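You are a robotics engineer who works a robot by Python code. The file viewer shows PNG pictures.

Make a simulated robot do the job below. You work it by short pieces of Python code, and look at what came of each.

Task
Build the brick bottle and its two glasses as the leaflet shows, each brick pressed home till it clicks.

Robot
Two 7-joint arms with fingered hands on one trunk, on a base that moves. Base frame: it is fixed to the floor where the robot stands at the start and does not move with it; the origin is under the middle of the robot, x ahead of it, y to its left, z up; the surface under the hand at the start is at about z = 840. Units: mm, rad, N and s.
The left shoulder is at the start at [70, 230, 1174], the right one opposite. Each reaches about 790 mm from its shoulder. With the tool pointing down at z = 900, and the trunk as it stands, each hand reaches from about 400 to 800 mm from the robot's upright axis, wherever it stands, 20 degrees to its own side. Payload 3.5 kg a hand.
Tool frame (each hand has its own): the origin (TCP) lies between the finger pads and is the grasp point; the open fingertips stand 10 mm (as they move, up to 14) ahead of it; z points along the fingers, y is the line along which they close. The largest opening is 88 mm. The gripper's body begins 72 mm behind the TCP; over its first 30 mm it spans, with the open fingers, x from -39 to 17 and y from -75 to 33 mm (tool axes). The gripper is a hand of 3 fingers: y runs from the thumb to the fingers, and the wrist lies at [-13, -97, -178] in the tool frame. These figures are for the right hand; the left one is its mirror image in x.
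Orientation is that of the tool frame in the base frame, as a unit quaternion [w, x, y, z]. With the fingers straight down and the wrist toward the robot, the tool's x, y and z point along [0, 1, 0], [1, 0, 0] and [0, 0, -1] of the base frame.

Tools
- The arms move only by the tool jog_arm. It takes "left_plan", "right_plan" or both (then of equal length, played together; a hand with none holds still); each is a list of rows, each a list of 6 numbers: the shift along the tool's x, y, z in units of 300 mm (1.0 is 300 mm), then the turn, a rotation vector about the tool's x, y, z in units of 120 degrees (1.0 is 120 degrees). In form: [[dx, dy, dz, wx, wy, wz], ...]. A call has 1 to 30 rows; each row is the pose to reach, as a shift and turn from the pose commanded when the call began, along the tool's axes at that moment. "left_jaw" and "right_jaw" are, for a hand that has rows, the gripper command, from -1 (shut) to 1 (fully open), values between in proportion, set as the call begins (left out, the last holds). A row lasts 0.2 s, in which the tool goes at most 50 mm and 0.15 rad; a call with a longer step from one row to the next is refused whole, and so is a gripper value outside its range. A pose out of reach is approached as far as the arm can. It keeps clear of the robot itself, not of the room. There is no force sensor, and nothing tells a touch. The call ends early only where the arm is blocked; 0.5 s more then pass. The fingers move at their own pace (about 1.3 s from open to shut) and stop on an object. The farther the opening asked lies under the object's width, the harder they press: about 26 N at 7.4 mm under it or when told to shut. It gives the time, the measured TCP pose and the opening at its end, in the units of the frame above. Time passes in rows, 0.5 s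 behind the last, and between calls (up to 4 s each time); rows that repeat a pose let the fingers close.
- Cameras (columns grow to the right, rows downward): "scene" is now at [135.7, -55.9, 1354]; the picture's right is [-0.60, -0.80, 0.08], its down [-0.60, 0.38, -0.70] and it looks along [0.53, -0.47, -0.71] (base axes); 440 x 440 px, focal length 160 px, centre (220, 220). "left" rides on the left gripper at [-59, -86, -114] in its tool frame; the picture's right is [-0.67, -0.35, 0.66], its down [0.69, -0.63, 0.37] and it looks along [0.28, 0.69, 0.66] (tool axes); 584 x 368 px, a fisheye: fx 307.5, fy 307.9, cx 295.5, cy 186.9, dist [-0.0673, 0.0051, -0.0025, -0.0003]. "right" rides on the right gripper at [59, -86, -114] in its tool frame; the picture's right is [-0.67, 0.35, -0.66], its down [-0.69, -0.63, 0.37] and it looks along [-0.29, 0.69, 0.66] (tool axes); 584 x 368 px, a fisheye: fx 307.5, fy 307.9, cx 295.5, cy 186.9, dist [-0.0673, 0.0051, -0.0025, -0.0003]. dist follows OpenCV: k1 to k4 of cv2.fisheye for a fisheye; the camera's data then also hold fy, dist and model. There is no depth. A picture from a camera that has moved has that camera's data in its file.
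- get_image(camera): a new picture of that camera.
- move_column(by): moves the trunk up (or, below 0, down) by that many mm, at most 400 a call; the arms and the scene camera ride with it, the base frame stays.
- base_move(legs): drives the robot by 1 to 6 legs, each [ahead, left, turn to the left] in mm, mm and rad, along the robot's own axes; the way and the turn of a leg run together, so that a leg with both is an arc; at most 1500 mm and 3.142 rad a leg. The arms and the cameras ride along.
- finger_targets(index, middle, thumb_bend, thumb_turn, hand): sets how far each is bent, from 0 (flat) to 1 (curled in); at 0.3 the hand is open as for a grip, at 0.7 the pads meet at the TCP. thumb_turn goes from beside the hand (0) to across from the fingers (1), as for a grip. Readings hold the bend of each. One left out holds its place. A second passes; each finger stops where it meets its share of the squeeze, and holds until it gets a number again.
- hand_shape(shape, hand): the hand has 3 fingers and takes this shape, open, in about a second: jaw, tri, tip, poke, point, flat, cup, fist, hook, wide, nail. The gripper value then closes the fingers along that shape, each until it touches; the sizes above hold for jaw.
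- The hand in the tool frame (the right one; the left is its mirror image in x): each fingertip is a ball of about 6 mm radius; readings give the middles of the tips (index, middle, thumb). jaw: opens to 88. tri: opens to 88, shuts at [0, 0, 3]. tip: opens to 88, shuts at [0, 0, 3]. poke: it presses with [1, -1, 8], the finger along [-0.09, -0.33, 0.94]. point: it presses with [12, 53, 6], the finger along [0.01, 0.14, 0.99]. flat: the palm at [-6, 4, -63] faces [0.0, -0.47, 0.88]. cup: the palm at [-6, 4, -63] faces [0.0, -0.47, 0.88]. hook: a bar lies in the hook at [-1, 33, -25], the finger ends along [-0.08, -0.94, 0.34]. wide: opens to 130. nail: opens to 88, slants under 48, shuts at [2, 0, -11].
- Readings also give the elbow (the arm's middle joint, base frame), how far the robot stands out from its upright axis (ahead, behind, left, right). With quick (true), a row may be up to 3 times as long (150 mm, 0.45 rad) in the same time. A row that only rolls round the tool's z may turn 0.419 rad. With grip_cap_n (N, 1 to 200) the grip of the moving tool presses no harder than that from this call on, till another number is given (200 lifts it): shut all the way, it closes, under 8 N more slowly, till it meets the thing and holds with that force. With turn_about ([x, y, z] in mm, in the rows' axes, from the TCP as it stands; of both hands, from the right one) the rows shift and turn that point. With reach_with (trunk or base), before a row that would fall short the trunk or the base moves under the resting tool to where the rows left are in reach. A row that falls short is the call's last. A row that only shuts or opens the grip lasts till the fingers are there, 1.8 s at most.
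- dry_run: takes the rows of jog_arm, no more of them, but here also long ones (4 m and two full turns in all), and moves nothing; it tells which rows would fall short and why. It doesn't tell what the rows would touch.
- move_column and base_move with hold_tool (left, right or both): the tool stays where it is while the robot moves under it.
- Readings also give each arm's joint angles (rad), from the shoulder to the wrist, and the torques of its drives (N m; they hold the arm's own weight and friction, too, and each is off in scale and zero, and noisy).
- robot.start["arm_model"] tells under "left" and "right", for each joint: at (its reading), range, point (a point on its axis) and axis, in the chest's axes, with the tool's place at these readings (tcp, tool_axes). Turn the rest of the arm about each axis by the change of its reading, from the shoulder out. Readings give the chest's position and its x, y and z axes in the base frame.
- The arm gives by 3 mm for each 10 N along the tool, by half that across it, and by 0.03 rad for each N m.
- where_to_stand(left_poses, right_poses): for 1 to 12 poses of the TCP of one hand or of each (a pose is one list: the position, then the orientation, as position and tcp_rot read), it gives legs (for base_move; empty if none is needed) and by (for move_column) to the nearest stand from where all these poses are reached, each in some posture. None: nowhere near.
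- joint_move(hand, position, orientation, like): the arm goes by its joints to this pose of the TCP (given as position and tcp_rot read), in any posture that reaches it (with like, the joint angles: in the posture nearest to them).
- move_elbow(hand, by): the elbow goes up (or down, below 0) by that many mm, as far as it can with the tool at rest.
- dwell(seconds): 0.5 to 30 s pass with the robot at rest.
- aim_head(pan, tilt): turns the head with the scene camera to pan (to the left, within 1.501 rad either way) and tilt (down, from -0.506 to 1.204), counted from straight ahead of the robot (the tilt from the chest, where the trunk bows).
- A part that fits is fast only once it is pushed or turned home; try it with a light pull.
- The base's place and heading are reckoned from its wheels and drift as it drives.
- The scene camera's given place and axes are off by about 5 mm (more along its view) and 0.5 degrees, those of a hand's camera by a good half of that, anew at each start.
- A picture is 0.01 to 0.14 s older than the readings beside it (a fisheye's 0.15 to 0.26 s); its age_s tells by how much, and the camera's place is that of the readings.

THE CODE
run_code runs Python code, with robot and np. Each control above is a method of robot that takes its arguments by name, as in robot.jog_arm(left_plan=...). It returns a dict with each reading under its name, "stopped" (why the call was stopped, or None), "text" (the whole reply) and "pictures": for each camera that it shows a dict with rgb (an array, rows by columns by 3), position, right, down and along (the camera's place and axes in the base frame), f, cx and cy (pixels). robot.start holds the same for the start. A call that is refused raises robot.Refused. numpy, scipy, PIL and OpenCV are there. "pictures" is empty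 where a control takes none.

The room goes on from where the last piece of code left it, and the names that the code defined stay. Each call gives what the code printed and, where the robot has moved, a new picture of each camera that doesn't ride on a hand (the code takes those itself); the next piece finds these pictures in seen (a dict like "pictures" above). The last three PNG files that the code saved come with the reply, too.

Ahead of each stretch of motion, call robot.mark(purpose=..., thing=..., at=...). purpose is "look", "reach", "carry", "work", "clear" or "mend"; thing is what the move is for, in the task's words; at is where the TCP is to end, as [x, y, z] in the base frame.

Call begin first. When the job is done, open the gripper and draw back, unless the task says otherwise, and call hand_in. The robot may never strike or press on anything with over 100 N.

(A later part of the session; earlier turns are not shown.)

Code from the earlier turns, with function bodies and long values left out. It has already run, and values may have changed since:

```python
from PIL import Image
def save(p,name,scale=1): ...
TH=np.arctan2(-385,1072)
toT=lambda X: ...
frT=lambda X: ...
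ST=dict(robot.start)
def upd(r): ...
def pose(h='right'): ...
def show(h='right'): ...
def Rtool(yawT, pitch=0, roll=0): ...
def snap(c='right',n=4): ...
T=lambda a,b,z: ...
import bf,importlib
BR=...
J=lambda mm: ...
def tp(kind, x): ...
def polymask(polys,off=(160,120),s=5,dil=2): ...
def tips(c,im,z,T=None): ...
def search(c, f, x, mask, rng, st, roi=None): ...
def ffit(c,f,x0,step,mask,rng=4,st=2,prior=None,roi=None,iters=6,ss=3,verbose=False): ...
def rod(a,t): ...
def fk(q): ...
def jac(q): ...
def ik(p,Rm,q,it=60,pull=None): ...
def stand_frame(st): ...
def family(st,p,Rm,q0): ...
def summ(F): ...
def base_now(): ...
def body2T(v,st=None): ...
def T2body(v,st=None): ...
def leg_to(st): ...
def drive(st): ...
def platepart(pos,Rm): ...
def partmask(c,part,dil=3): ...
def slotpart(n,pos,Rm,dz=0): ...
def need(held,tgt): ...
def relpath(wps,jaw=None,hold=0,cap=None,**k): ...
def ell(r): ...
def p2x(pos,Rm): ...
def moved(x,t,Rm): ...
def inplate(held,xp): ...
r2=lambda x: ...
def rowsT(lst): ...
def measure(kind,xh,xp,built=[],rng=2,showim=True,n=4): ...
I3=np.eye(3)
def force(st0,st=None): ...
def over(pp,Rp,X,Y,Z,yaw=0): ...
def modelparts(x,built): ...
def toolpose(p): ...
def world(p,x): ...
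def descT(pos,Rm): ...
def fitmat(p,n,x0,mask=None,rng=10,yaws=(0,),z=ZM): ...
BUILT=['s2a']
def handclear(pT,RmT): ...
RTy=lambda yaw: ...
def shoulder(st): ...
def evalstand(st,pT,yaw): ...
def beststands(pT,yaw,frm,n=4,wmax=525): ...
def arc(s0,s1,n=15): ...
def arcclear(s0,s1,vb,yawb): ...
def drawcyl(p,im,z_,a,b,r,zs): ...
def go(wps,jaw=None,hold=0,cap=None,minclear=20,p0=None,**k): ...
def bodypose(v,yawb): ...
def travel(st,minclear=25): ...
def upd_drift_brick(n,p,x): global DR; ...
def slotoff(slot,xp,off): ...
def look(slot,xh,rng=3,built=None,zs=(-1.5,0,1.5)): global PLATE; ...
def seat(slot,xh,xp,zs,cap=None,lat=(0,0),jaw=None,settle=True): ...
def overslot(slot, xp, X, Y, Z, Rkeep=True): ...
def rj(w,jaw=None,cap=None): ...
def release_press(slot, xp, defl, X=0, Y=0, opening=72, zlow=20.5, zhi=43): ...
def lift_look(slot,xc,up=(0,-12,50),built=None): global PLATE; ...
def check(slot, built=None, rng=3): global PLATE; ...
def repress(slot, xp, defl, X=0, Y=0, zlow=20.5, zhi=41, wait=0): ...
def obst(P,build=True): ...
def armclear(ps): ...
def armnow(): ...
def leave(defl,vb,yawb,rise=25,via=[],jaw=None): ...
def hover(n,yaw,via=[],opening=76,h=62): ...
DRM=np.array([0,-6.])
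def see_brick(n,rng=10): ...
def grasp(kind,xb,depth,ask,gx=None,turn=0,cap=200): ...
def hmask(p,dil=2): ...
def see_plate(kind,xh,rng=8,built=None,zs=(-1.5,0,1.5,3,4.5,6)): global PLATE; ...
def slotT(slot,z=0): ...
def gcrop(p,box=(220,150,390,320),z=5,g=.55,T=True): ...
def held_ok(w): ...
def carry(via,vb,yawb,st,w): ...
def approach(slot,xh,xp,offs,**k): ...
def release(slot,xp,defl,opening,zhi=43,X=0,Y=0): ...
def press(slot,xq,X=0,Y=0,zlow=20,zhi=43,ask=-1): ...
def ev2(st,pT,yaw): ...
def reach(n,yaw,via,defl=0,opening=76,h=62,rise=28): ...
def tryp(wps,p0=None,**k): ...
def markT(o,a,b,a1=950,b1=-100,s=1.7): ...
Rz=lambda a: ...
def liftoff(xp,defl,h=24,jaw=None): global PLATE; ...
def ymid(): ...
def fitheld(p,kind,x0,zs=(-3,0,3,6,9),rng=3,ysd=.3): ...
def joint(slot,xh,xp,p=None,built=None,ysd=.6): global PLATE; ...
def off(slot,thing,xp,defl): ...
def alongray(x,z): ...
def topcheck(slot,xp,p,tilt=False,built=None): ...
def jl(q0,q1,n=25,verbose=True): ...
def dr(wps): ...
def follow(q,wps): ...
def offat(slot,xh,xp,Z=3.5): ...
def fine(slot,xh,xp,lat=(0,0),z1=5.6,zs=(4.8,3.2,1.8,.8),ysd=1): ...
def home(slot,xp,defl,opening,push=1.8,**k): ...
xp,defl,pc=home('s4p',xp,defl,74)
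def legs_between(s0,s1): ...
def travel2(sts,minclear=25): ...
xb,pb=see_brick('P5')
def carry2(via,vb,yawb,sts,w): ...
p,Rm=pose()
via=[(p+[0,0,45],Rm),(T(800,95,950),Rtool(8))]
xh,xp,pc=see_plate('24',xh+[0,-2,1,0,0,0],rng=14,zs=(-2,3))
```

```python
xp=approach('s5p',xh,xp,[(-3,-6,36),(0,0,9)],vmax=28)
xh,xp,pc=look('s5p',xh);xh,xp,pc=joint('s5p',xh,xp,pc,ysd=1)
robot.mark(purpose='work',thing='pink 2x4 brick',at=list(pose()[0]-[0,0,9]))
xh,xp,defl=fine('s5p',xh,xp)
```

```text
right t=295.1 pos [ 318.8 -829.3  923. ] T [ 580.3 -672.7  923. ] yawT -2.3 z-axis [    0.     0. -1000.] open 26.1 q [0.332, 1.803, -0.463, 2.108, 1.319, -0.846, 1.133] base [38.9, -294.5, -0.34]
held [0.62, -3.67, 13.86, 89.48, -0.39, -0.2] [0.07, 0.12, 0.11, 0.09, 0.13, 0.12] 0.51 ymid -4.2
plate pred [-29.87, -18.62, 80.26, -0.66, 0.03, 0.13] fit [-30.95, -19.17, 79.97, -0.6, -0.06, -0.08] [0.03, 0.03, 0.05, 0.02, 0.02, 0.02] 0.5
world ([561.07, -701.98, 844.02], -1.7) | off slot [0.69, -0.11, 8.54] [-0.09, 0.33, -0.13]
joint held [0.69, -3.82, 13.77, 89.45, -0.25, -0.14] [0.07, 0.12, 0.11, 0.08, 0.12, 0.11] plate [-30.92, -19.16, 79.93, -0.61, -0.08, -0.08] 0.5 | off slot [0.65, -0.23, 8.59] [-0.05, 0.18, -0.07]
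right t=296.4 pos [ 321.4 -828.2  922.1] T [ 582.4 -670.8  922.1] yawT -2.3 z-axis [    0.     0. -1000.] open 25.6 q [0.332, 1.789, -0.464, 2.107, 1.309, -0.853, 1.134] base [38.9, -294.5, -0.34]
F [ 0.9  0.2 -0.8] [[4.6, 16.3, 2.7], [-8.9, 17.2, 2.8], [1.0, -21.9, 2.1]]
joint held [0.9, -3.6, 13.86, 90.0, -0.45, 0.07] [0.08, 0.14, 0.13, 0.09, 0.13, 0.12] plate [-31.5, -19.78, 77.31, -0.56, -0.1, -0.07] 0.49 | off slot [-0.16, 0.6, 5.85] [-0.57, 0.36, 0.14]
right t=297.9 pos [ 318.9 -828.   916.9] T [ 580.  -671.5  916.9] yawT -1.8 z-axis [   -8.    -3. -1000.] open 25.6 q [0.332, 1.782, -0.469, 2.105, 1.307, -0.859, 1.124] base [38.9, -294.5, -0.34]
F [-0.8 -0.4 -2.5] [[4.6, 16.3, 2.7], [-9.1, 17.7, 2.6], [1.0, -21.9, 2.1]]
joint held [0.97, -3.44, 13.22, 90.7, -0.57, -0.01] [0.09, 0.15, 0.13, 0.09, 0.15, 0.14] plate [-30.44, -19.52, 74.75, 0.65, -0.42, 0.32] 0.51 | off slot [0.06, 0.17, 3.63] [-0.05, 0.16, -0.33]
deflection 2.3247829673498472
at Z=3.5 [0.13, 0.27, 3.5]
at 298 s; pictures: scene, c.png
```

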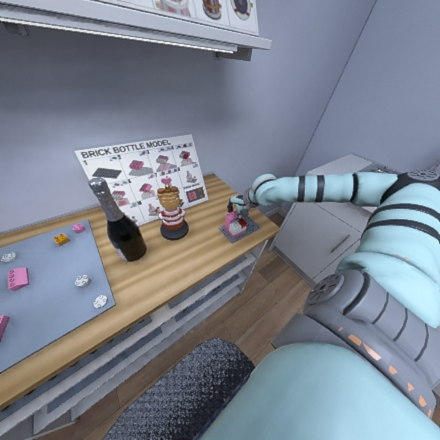

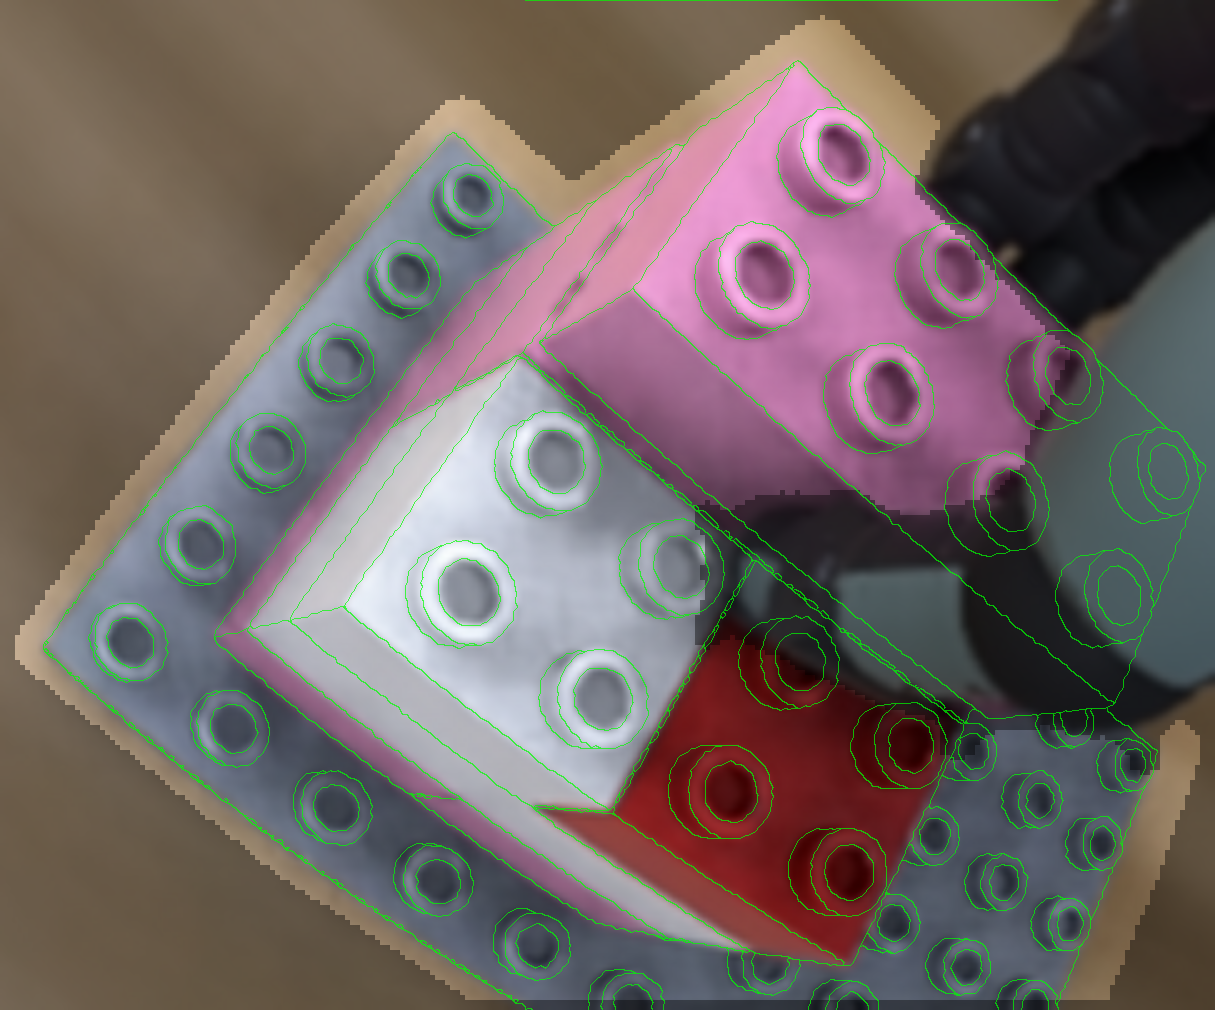

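```python
xp,defl,pc=home('s5p',xp,defl,42)
```

```text
shut to 0.1
right t=303.6 pos [ 317.5 -826.3  932.9] T [ 578.1 -670.4  932.9] yawT -2.3 z-axis [    5.   -11. -1000.] open 0.1 q [0.33, 1.829, -0.456, 2.122, 1.319, -0.84, 1.145] base [38.9, -294.5, -0.34]
F [ -1.4   3.8 -17. ]
plate pred [-32.37, -17.44, 89.19, 0.19, 0.47, 0.35] fit [-30.63, -17.41, 89.43, -0.01, 0.63, 0.42] 0.44 world ([560.27, -698.95, 843.58], -2.2)
s5p height 0.08 tilt about X -0.01 about Y -0.22 [0.09, 0.13, 0.09]
deflection 11.886575583430286 [[4.8, -2.5, 2.2], [-8.8, 1.1, 2.2], [-1.9, 0.6, -0.2]]
s5p top height [0.0, -0.03, -0.26] [0.1, 0.13, 0.09]
at 304 s; pictures: scene, c.png, r.png
```

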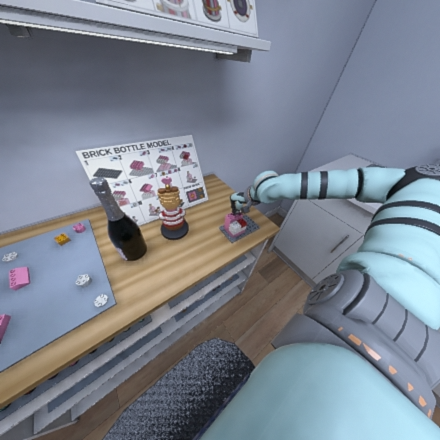

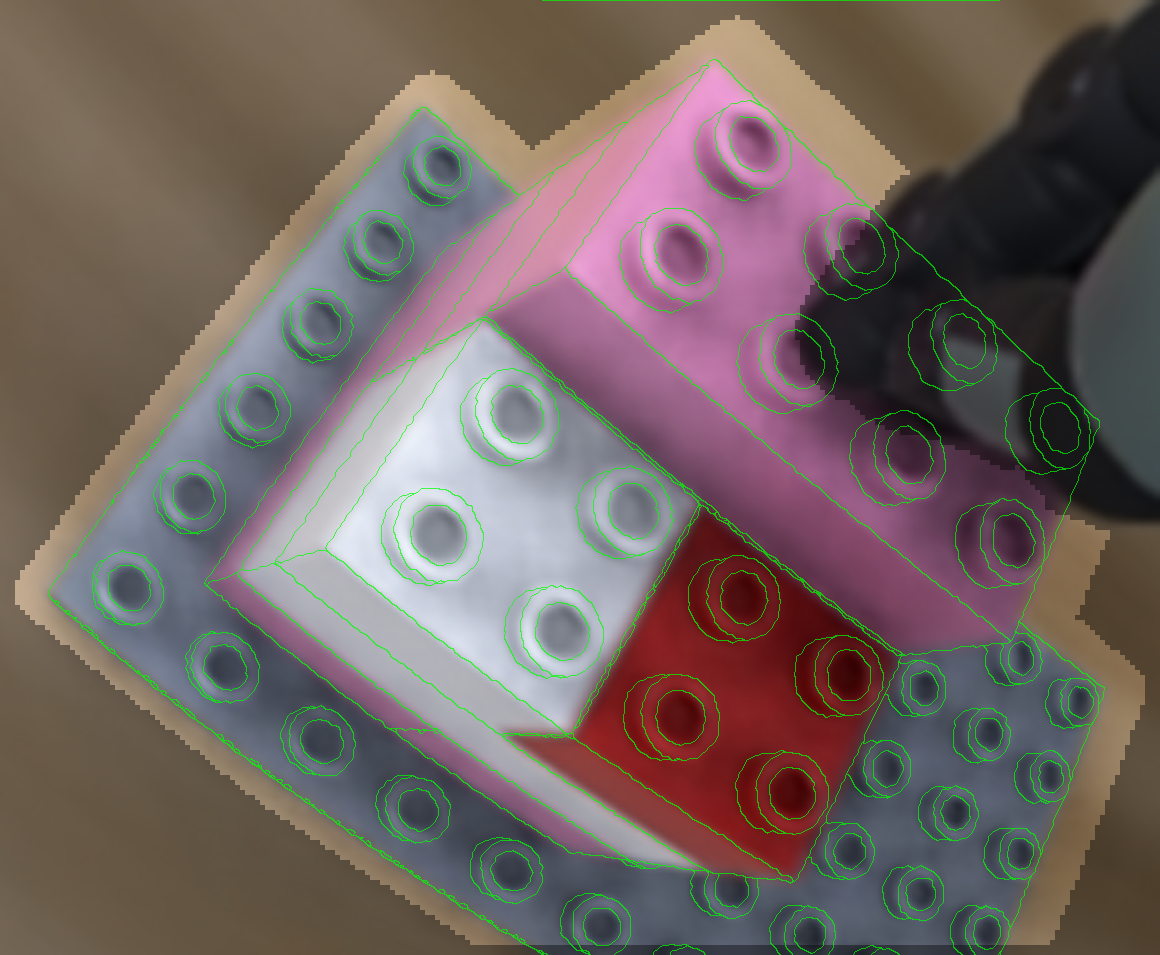

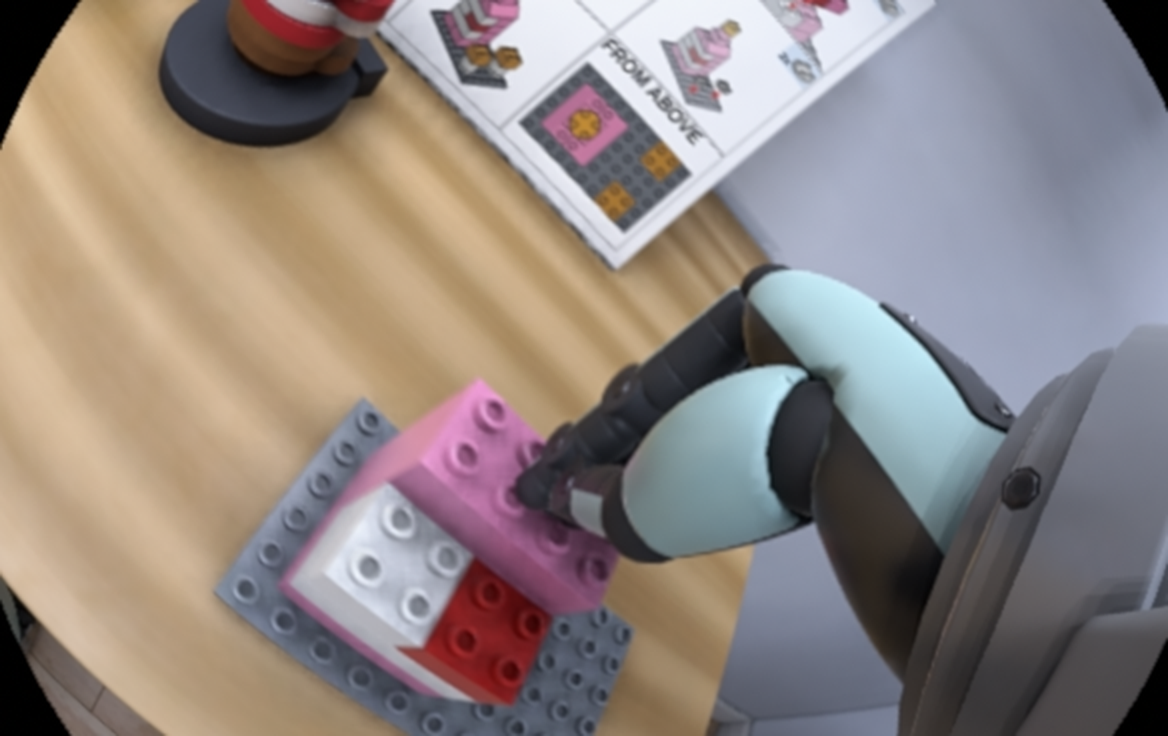

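```python
BUILT.append('s5p')
xp,pc=off('s5p','pink 2x4 brick',xp,defl)
DRM[:]=(6,-8)
robot.mark(purpose='reach',thing='white 2x4 brick',at=list(T(610,149,859)))
go([(T(560,-600,975),Rtool(2)),(T(545,-450,972),Rtool(12)),(T(545,-300,962),Rtool(22)),bodypose([445,100,945],29)],jaw=J(76))
travel((140,30,0))
hover('W2',29,opening=76)
xb,pb=see_brick('W2')
```

```text
plate pred [-28.03, -18.08, 114.7, -0.05, -0.03, -0.08] fit [-29.75, -18.45, 113.78, 0.09, -0.07, -0.02] [0.03, 0.03, 0.05, 0.02, 0.03, 0.02] 0.53
world ([559.84, -700.65, 844.5], -2.4)
plate moved [-0.98, -1.45, 0.92] [[5.5, -0.4, 2.3], [-10.0, 3.3, 2.3], [-1.8, 1.2, 0.9]]
rows 15 clear 35 elbow [ 495.1 -503.7 1059.5]
right t=309.8 pos [ 492.5 -348.1  946.3] T [ 581.2 -161.1  946.3] yawT 29.0 z-axis [    7.     2. -1000.] open 77.2 q [1.358, 0.346, -1.051, 1.834, 1.288, -1.855, 1.672] base [38.9, -294.5, -0.34]
leg [4.552, 294.009, -0.005] now [134.3  24.6  -0.2]
arc clear 94
rows 3 clear 324 elbow [ 492.  -197.  1041.1]
right t=313.2 pos [623.2 -67.1 908.3] T [609.2 147.5 908.3] yawT 28.8 z-axis [    0.     0. -1000.] open 77.2 q [1.323, 0.264, -1.086, 1.642, 1.154, -1.696, 1.532] base [134.7, -22.3, -0.349]
arm clear 146
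W2 pred [0.86, 0.07, 62.31, -0.21, 0.07, 0.0] fit [3.27, 1.06, 61.84, 0.21, 0.07, 0.0] [0.04, 0.06, 0.11, 0.04] 0.51
drift [ 5.7 -5.4]
at 314 s; pictures: scene, r.png, c.png
```

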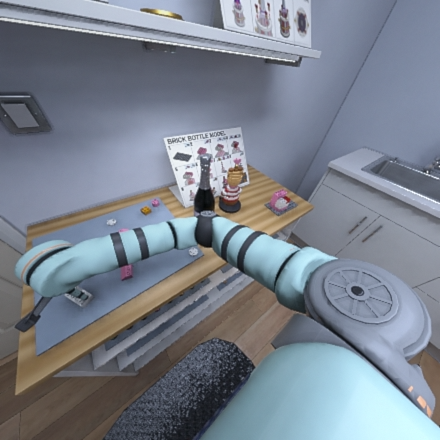

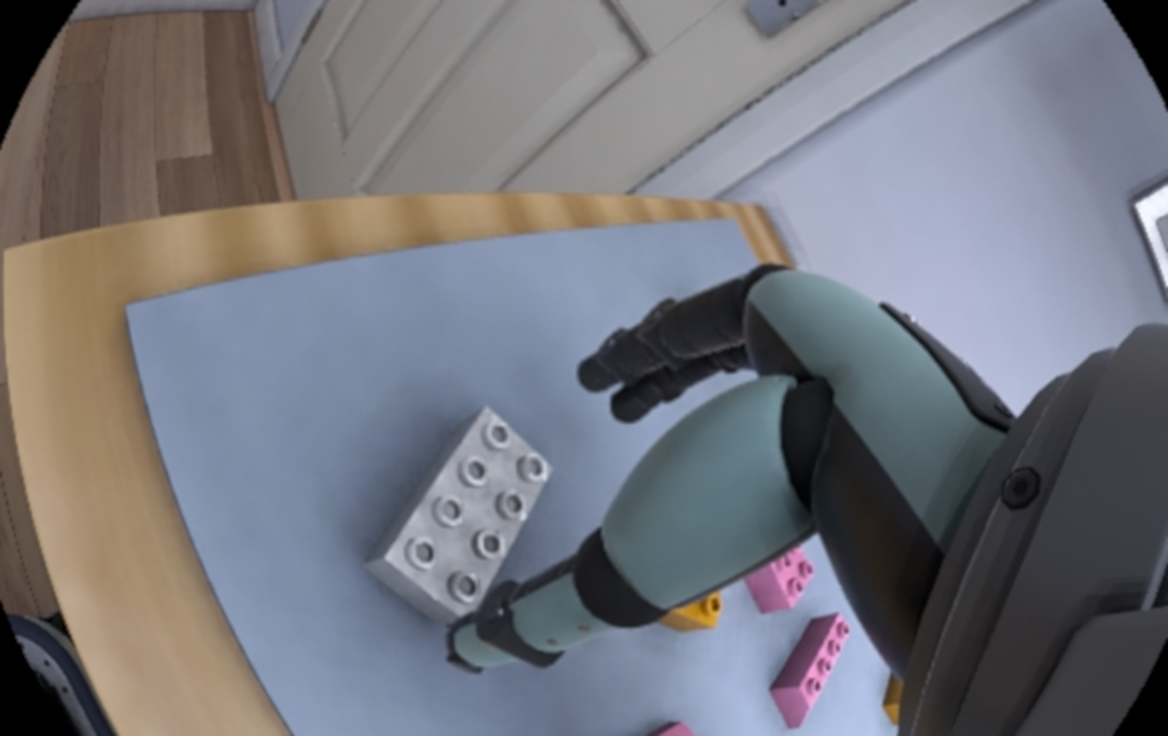

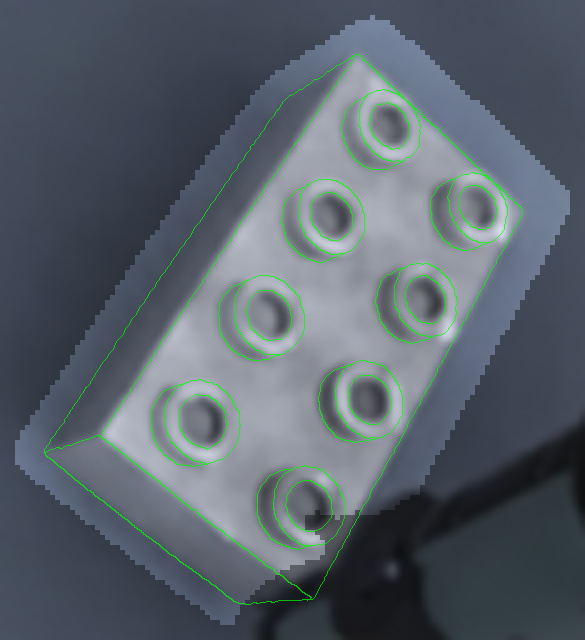

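```python
xh=grasp('24',xb,13.5,0,cap=8);held_ok(63.6)
robot.mark(purpose='carry',thing='white 2x4 brick',at=list(frT(slotT('s5w',17))))
p,Rm=pose()
via=[(p+[0,0,45],Rm),(T(580,50,945),Rtool(45)),(T(540,-170,970),Rtool(70))]
carry2(via,[402,-400,982],88,[(125,-275,0)],63.6)
del BR['W2']
xh,xp,pc=see_plate('24',xh+[0,-2,1,0,0,0],rng=12,zs=(-2,4));save(pc,'r.png',2)
```

```text
right t=316.3 pos [625.8 -65.8 858.2] T [611.2 149.6 858.2] yawT 28.8 z-axis [    1.     2. -1000.] open 65.3 q [1.25, 0.232, -1.143, 1.574, 1.021, -1.58, 1.484] base [134.7, -22.3, -0.349]
z before 857.9 [[4.8, 32.5, 3.9], [-8.7, 36.2, 2.5], [0.0, -42.2, 3.1]] [0.45, 0.43, 0.37, 0.98]
Traceback (most recent call last):
  File "code128", line 2, in <module>
    xh=grasp('24',xb,13.5,0,cap=8);held_ok(63.6)
                                   ~~~~~~~^^^^^^
  File "code68", line 4, in held_ok
    if not (w-17<o<w): raise RuntimeError('grip lost? opening %.1f'%o)
                       ^^^^^^^^^^^^^^^^^^^^^^^^^^^^^^^^^^^^^^^^^^^^^^^
RuntimeError: grip lost? opening 65.3
at 316 s; pictures: scene
```

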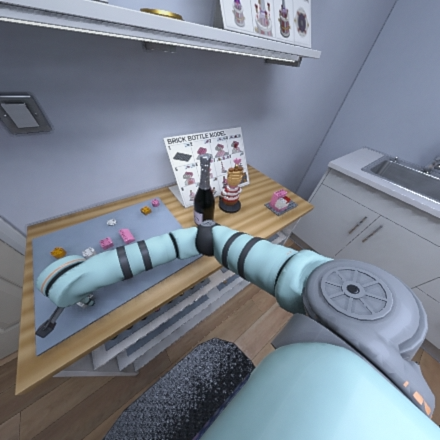

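```python
upd(robot.dwell(seconds=.5));show();print(ST['right_fingertips'],ST['right_bend'])
pb=snap();save(pb,'r.png',2);xh,vh=fitheld(pb,'24',xh,zs=(-3,3),ysd=3);Image.fromarray(bf.overlay(vh,5)).save('c.png')
```

```text
right t=316.8 pos [625.7 -65.8 858.2] T [611.1 149.6 858.2] yawT 28.8 z-axis [    1.     2. -1000.] open 64.2 q [1.25, 0.232, -1.143, 1.574, 1.021, -1.58, 1.484] base [134.7, -22.3, -0.349]
[[4.2, 34.1, 4.1], [-9.7, 33.9, 2.4], [0.4, -38.7, 3.1]] [0.45, 0.44, 0.38, 0.99]
held [0.96, -4.5, 14.22, 0.23, -0.25, -0.06] [0.14, 0.3, 0.28, 0.12, 0.26, 0.23] 0.44 ymid -4.5
at 317 s; pictures: scene, r.png, c.png
```

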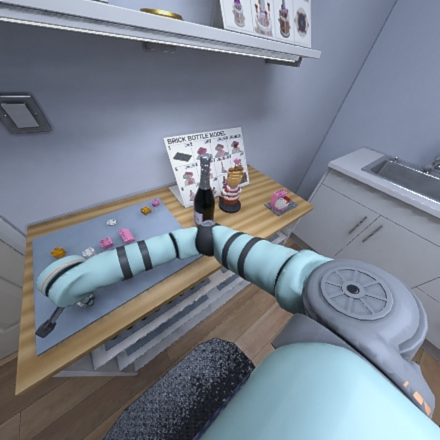

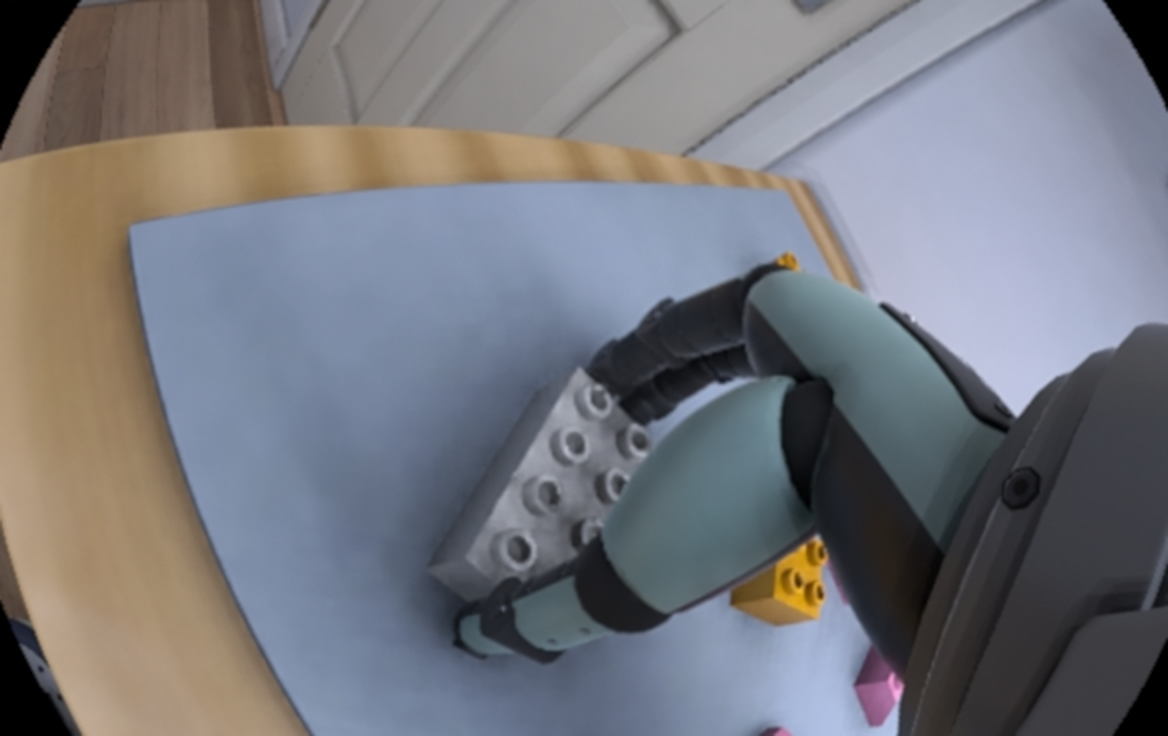

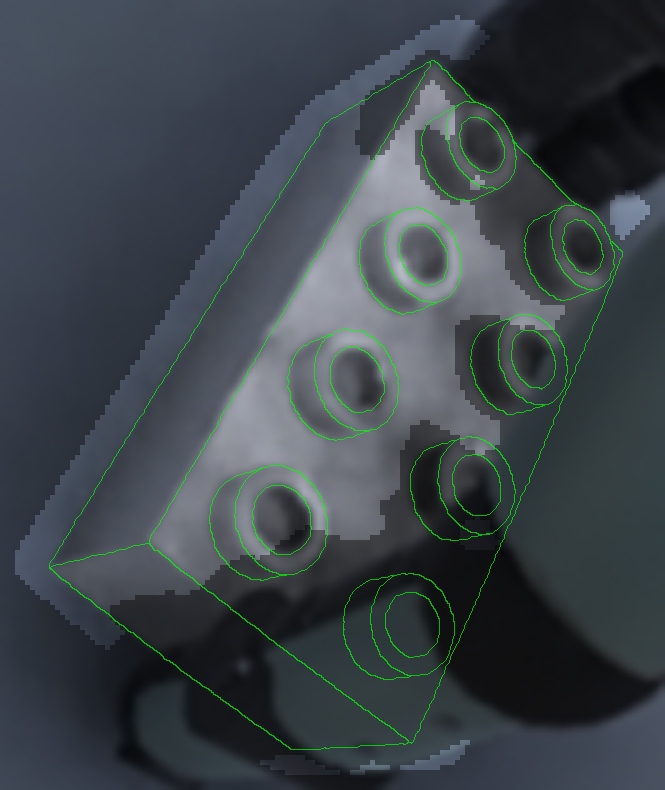

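```python
robot.mark(purpose='carry',thing='white 2x4 brick',at=list(frT(slotT('s5w',17))))
rj([(np.array([0,0,-z]),I3) for z in(.5,1.5,4,10,18,24)]);show();print(ST['right_fingertips'])
pb=snap();save(pb,'r.png',2);xh,vh=fitheld(pb,'24',xh,zs=(-3,5),ysd=1);held_ok(63.6);assert xh[2]<18.5 and vh.cost<1.2
p,Rm=pose()
via=[(p+[0,0,22],Rm),(T(580,50,945),Rtool(45)),(T(540,-170,970),Rtool(70))]
carry2(via,[402,-400,982],88,[(125,-275,0)],63.6)
del BR['W2']
xh,xp,pc=see_plate('24',xh,rng=12,zs=(-2,4));save(pc,'r.png',2)
```

```text
right t=318.4 pos [627.3 -65.4 882.9] T [612.5 150.5 882.9] yawT 28.8 z-axis [    1.     2. -1000.] open 61.4 q [1.281, 0.243, -1.11, 1.602, 1.08, -1.639, 1.501] base [134.7, -22.3, -0.349]
[[5.1, 31.8, 4.7], [-8.8, 32.5, 3.3], [-0.5, -40.2, 3.3]]
held [1.05, -4.79, 13.94, 0.17, 0.37, 0.22] [0.09, 0.17, 0.17, 0.1, 0.15, 0.18] 0.47 ymid -6.1
rows 16 clear 60 elbow [ 258.4 -511.2 1146.1]
right t=322.7 pos [ 375.4 -534.7  984.5] T [ 534.  -376.3  984.5] yawT 87.7 z-axis [    1.    -6. -1000.] open 62.4 q [0.377, 1.578, -0.161, 1.696, 2.745, -1.747, -0.78] base [134.6, -22.3, -0.349]
legs [[-8.59, -299.53, 0.0]] now [ 128.1 -266.3   -0.1] clear 57
right t=325.8 pos [ 268.5 -805.9  983.5] T [ 525.1 -667.7  983.5] yawT 87.7 z-axis [   -2.    -2. -1000.] open 62.3 q [0.374, 1.58, -0.157, 1.696, 2.749, -1.747, -0.78] base [30.7, -293.8, -0.347]
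held [0.28, -5.28, 13.26, 0.18, 1.01, -2.33] [0.12, 0.18, 0.17, 0.08, 0.15, 0.23] 0.72 ymid -5.2
plate pred [-35.25, -32.31, 139.6, 90.14, -0.18, 0.08] fit [-33.48, -35.04, 140.3, 90.37, -0.13, 0.09] [0.04, 0.04, 0.1, 0.03, 0.04, 0.05] 0.59
world ([557.96, -703.32, 843.8], -2.6)
at 326 s; pictures: scene, c.png, r.png
```

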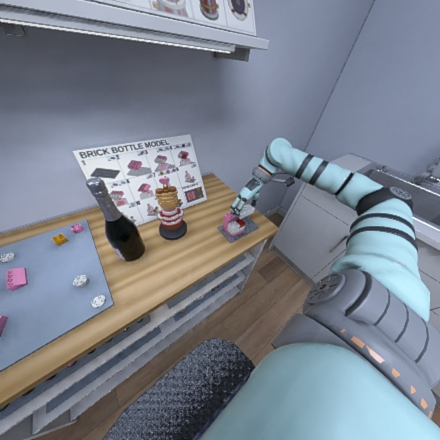

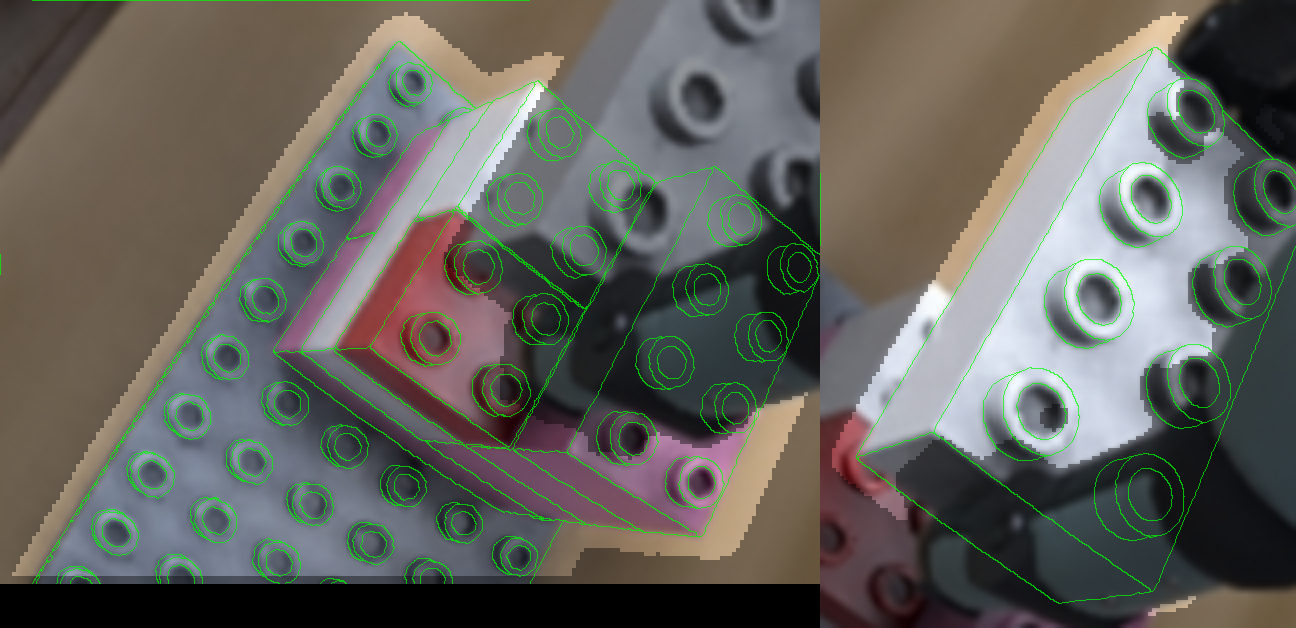

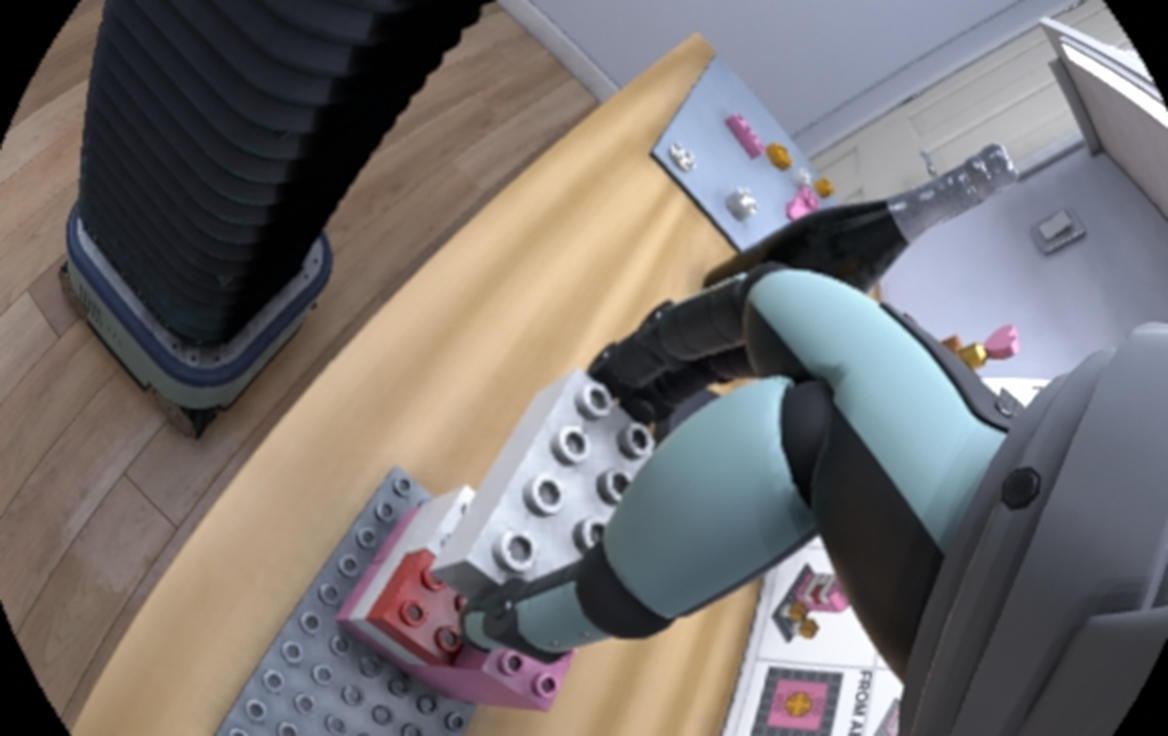

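```python
xh=np.array([.8,-4.9,13.7,.2,.6,-.6])
xp=approach('s5w',xh,xp,[(0,-7,40),(0,-3.6,22),(0,-3.2,9)],vmax=28)
xh,xp,pc=joint('s5w',xh,xp,ysd=.5)
```

```text
right t=327.4 pos [ 284.8 -810.   924.3] T [ 541.8 -666.1  924.3] yawT 87.3 z-axis [  -10.    12. -1000.] open 62.3 q [0.415, 1.426, -0.25, 1.621, 2.604, -1.73, -0.822] base [30.7, -293.8, -0.347]
joint held [0.33, -5.1, 13.44, 0.17, 0.82, -2.1] [0.04, 0.11, 0.11, 0.06, 0.1, 0.08] plate [-19.31, -36.39, 80.13, 89.92, 0.53, -0.36] 0.57 | off slot [1.3, -3.17, 9.5] [-0.26, 1.74, -0.29]
at 327 s; pictures: scene, c.png
```

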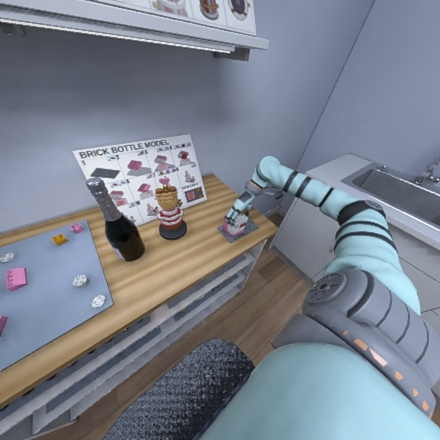

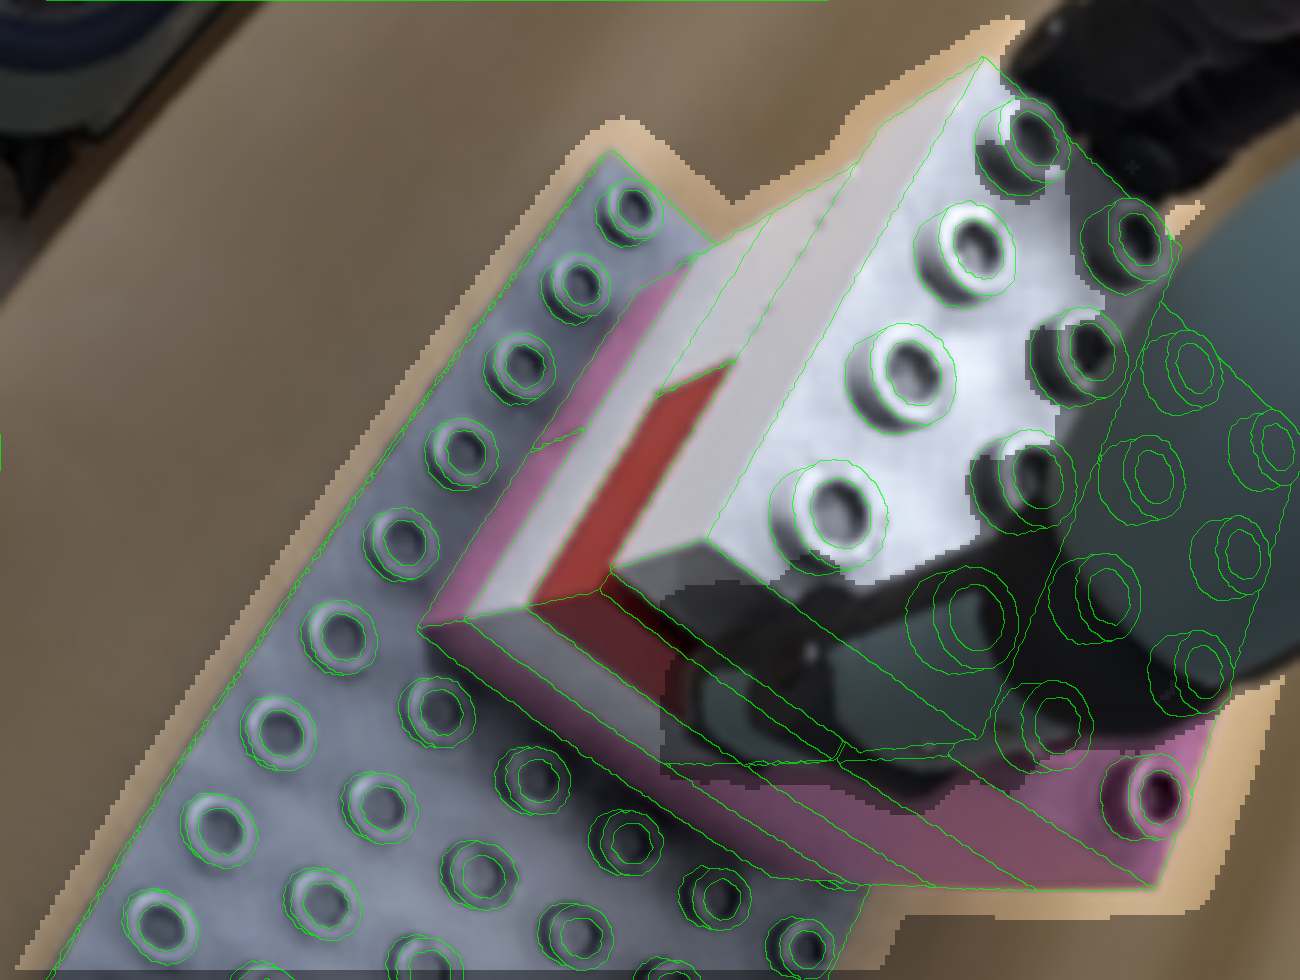

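```python
robot.mark(purpose='work',thing='white 2x4 brick',at=list(pose()[0]-[0,0,9]))
xh,xp,defl=fine('s5w',xh,xp,lat=(0,-.6),ysd=.5)
```

```text
right t=328.7 pos [ 287.5 -809.7  919.7] T [ 544.3 -664.9  919.7] yawT 88.0 z-axis [ -29.   28. -999.] open 62.3 q [0.464, 1.401, -0.291, 1.585, 2.621, -1.772, -0.805] base [30.7, -293.8, -0.347]
F [-0.6  0.1  0.3] [[4.7, 33.3, 4.0], [-8.8, 33.2, 2.9], [-0.9, -39.4, 2.6]]
joint held [0.33, -4.95, 13.63, 0.1, 0.62, -1.88] [0.04, 0.12, 0.12, 0.06, 0.11, 0.08] plate [-17.73, -38.67, 75.36, 90.44, 0.95, -2.07] 0.55 | off slot [-0.57, -0.06, 5.29] [0.33, -0.19, 0.33]
right t=330.1 pos [ 288.3 -809.8  917.9] T [ 545.  -664.7  917.9] yawT 88.0 z-axis [ -29.   28. -999.] open 62.2 q [0.463, 1.396, -0.293, 1.58, 2.615, -1.77, -0.808] base [30.7, -293.8, -0.347]
F [-0.4  0.6 -2.4] [[2.9, 33.2, 4.0], [-8.8, 33.2, 2.9], [-0.1, -38.8, 3.5]]
joint held [0.58, -5.25, 12.85, 0.39, 0.87, -2.11] [0.06, 0.15, 0.15, 0.06, 0.13, 0.09] plate [-17.71, -37.75, 73.17, 90.37, 0.9, -1.9] 0.56 | off slot [0.55, -0.48, 3.79] [-0.02, 0.22, 0.03]
deflection 2.04820965862433
at Z=3.5 [0.34, -0.33, 3.5]
at 330 s; pictures: scene, c.png
```

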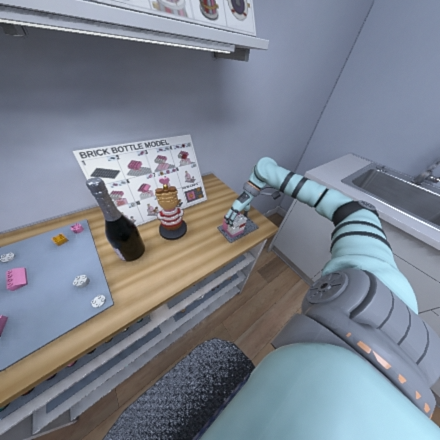

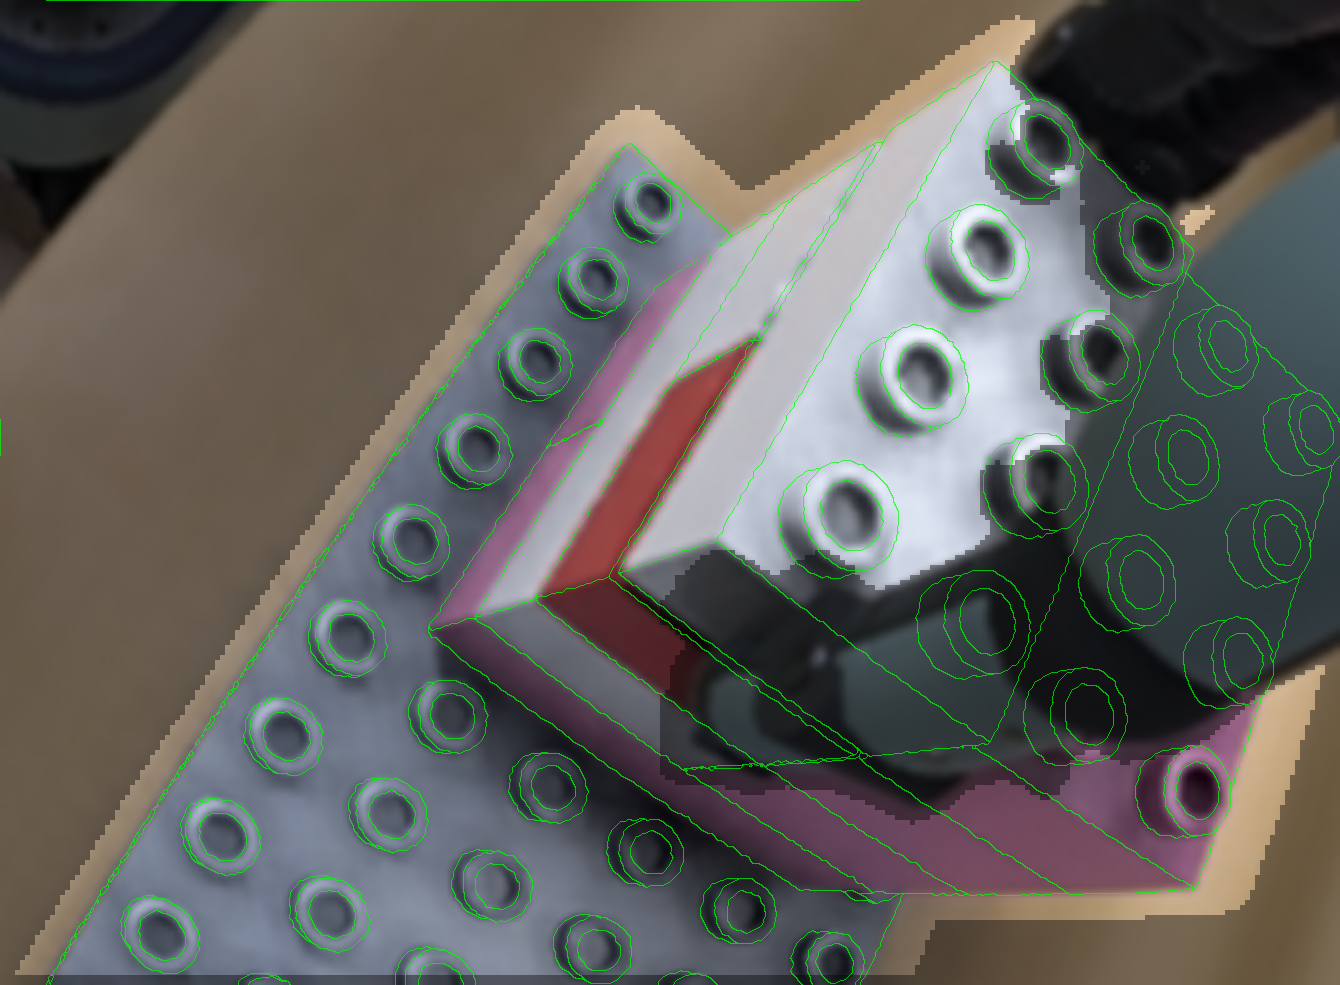

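```python
xq=np.array(xp);xq[2]-=defl
xc=seat('s5w',xh,xq,[.8,-.3],lat=(.2,-.1));xh,xp,pc=joint('s5w',xh,xp,ysd=.5);defl=xp[2]-xc[2];o,o2,ang=offat('s5w',xh,xp);print(defl)
```

```text
right t=331.2 pos [ 287.  -809.1  916.9] T [ 543.6 -664.5  916.9] yawT 87.4 z-axis [ -30.   24. -999.] open 62.2 q [0.459, 1.396, -0.291, 1.583, 2.608, -1.761, -0.806] base [30.7, -293.8, -0.347]
F [ 2.7  0.8 -3.3] [[4.9, 31.9, 4.2], [-8.8, 33.2, 2.9], [-0.8, -38.5, 3.7]]
joint held [0.46, -5.36, 12.23, 0.12, 0.89, -2.14] [0.05, 0.13, 0.13, 0.06, 0.11, 0.09] plate [-18.0, -37.62, 72.44, 89.89, 0.85, -1.9] 0.58 | off slot [0.62, -0.39, 3.66] [-0.23, 0.24, -0.05]
at Z=3.5 [0.5, -0.31, 3.5]
3.4048230087359883
at 331 s; pictures: scene, c.png
```

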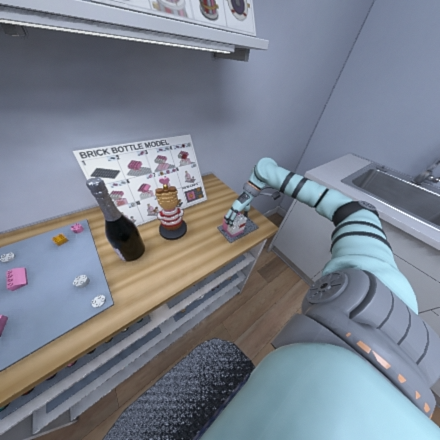

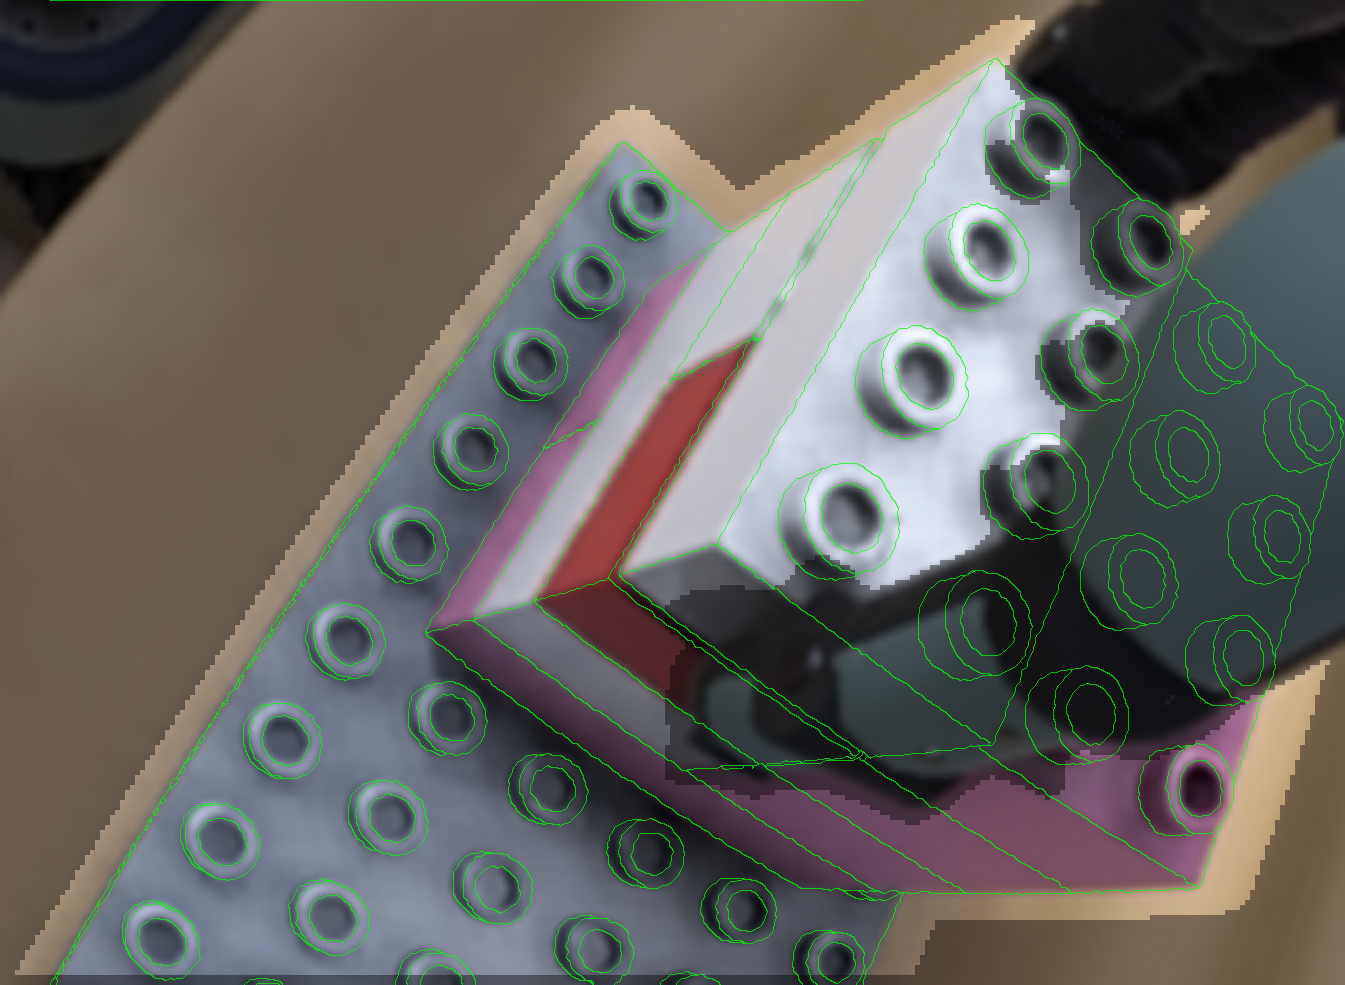

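```python
xq=np.array(xp);xq[2]-=defl
w=[need(tp('24',xh),slotoff('s5w',xq,o)) for o in[(.5,-.3,2.6),(-.5,.3,2.6),(-.5,.3,1.5),(-.3,.2,.2)]]
rj(w);upd(robot.dwell(seconds=.5));xc=moved(xq,*w[-1])
xh,xp,pc=joint('s5w',xh,xp,ysd=.5);defl=xp[2]-xc[2];o,o2,ang=offat('s5w',xh,xp);print(defl)
```

```text
joint held [0.79, -5.46, 11.75, 0.51, 0.67, -2.34] [0.06, 0.14, 0.13, 0.06, 0.12, 0.09] plate [-17.96, -37.55, 71.94, 90.29, 0.6, -2.34] 0.57 | off slot [0.63, -0.43, 3.63] [-0.22, -0.0, -0.07]
at Z=3.5 [0.54, -0.37, 3.5]
3.0421079192249465
at 333 s; pictures: scene, c.png
```

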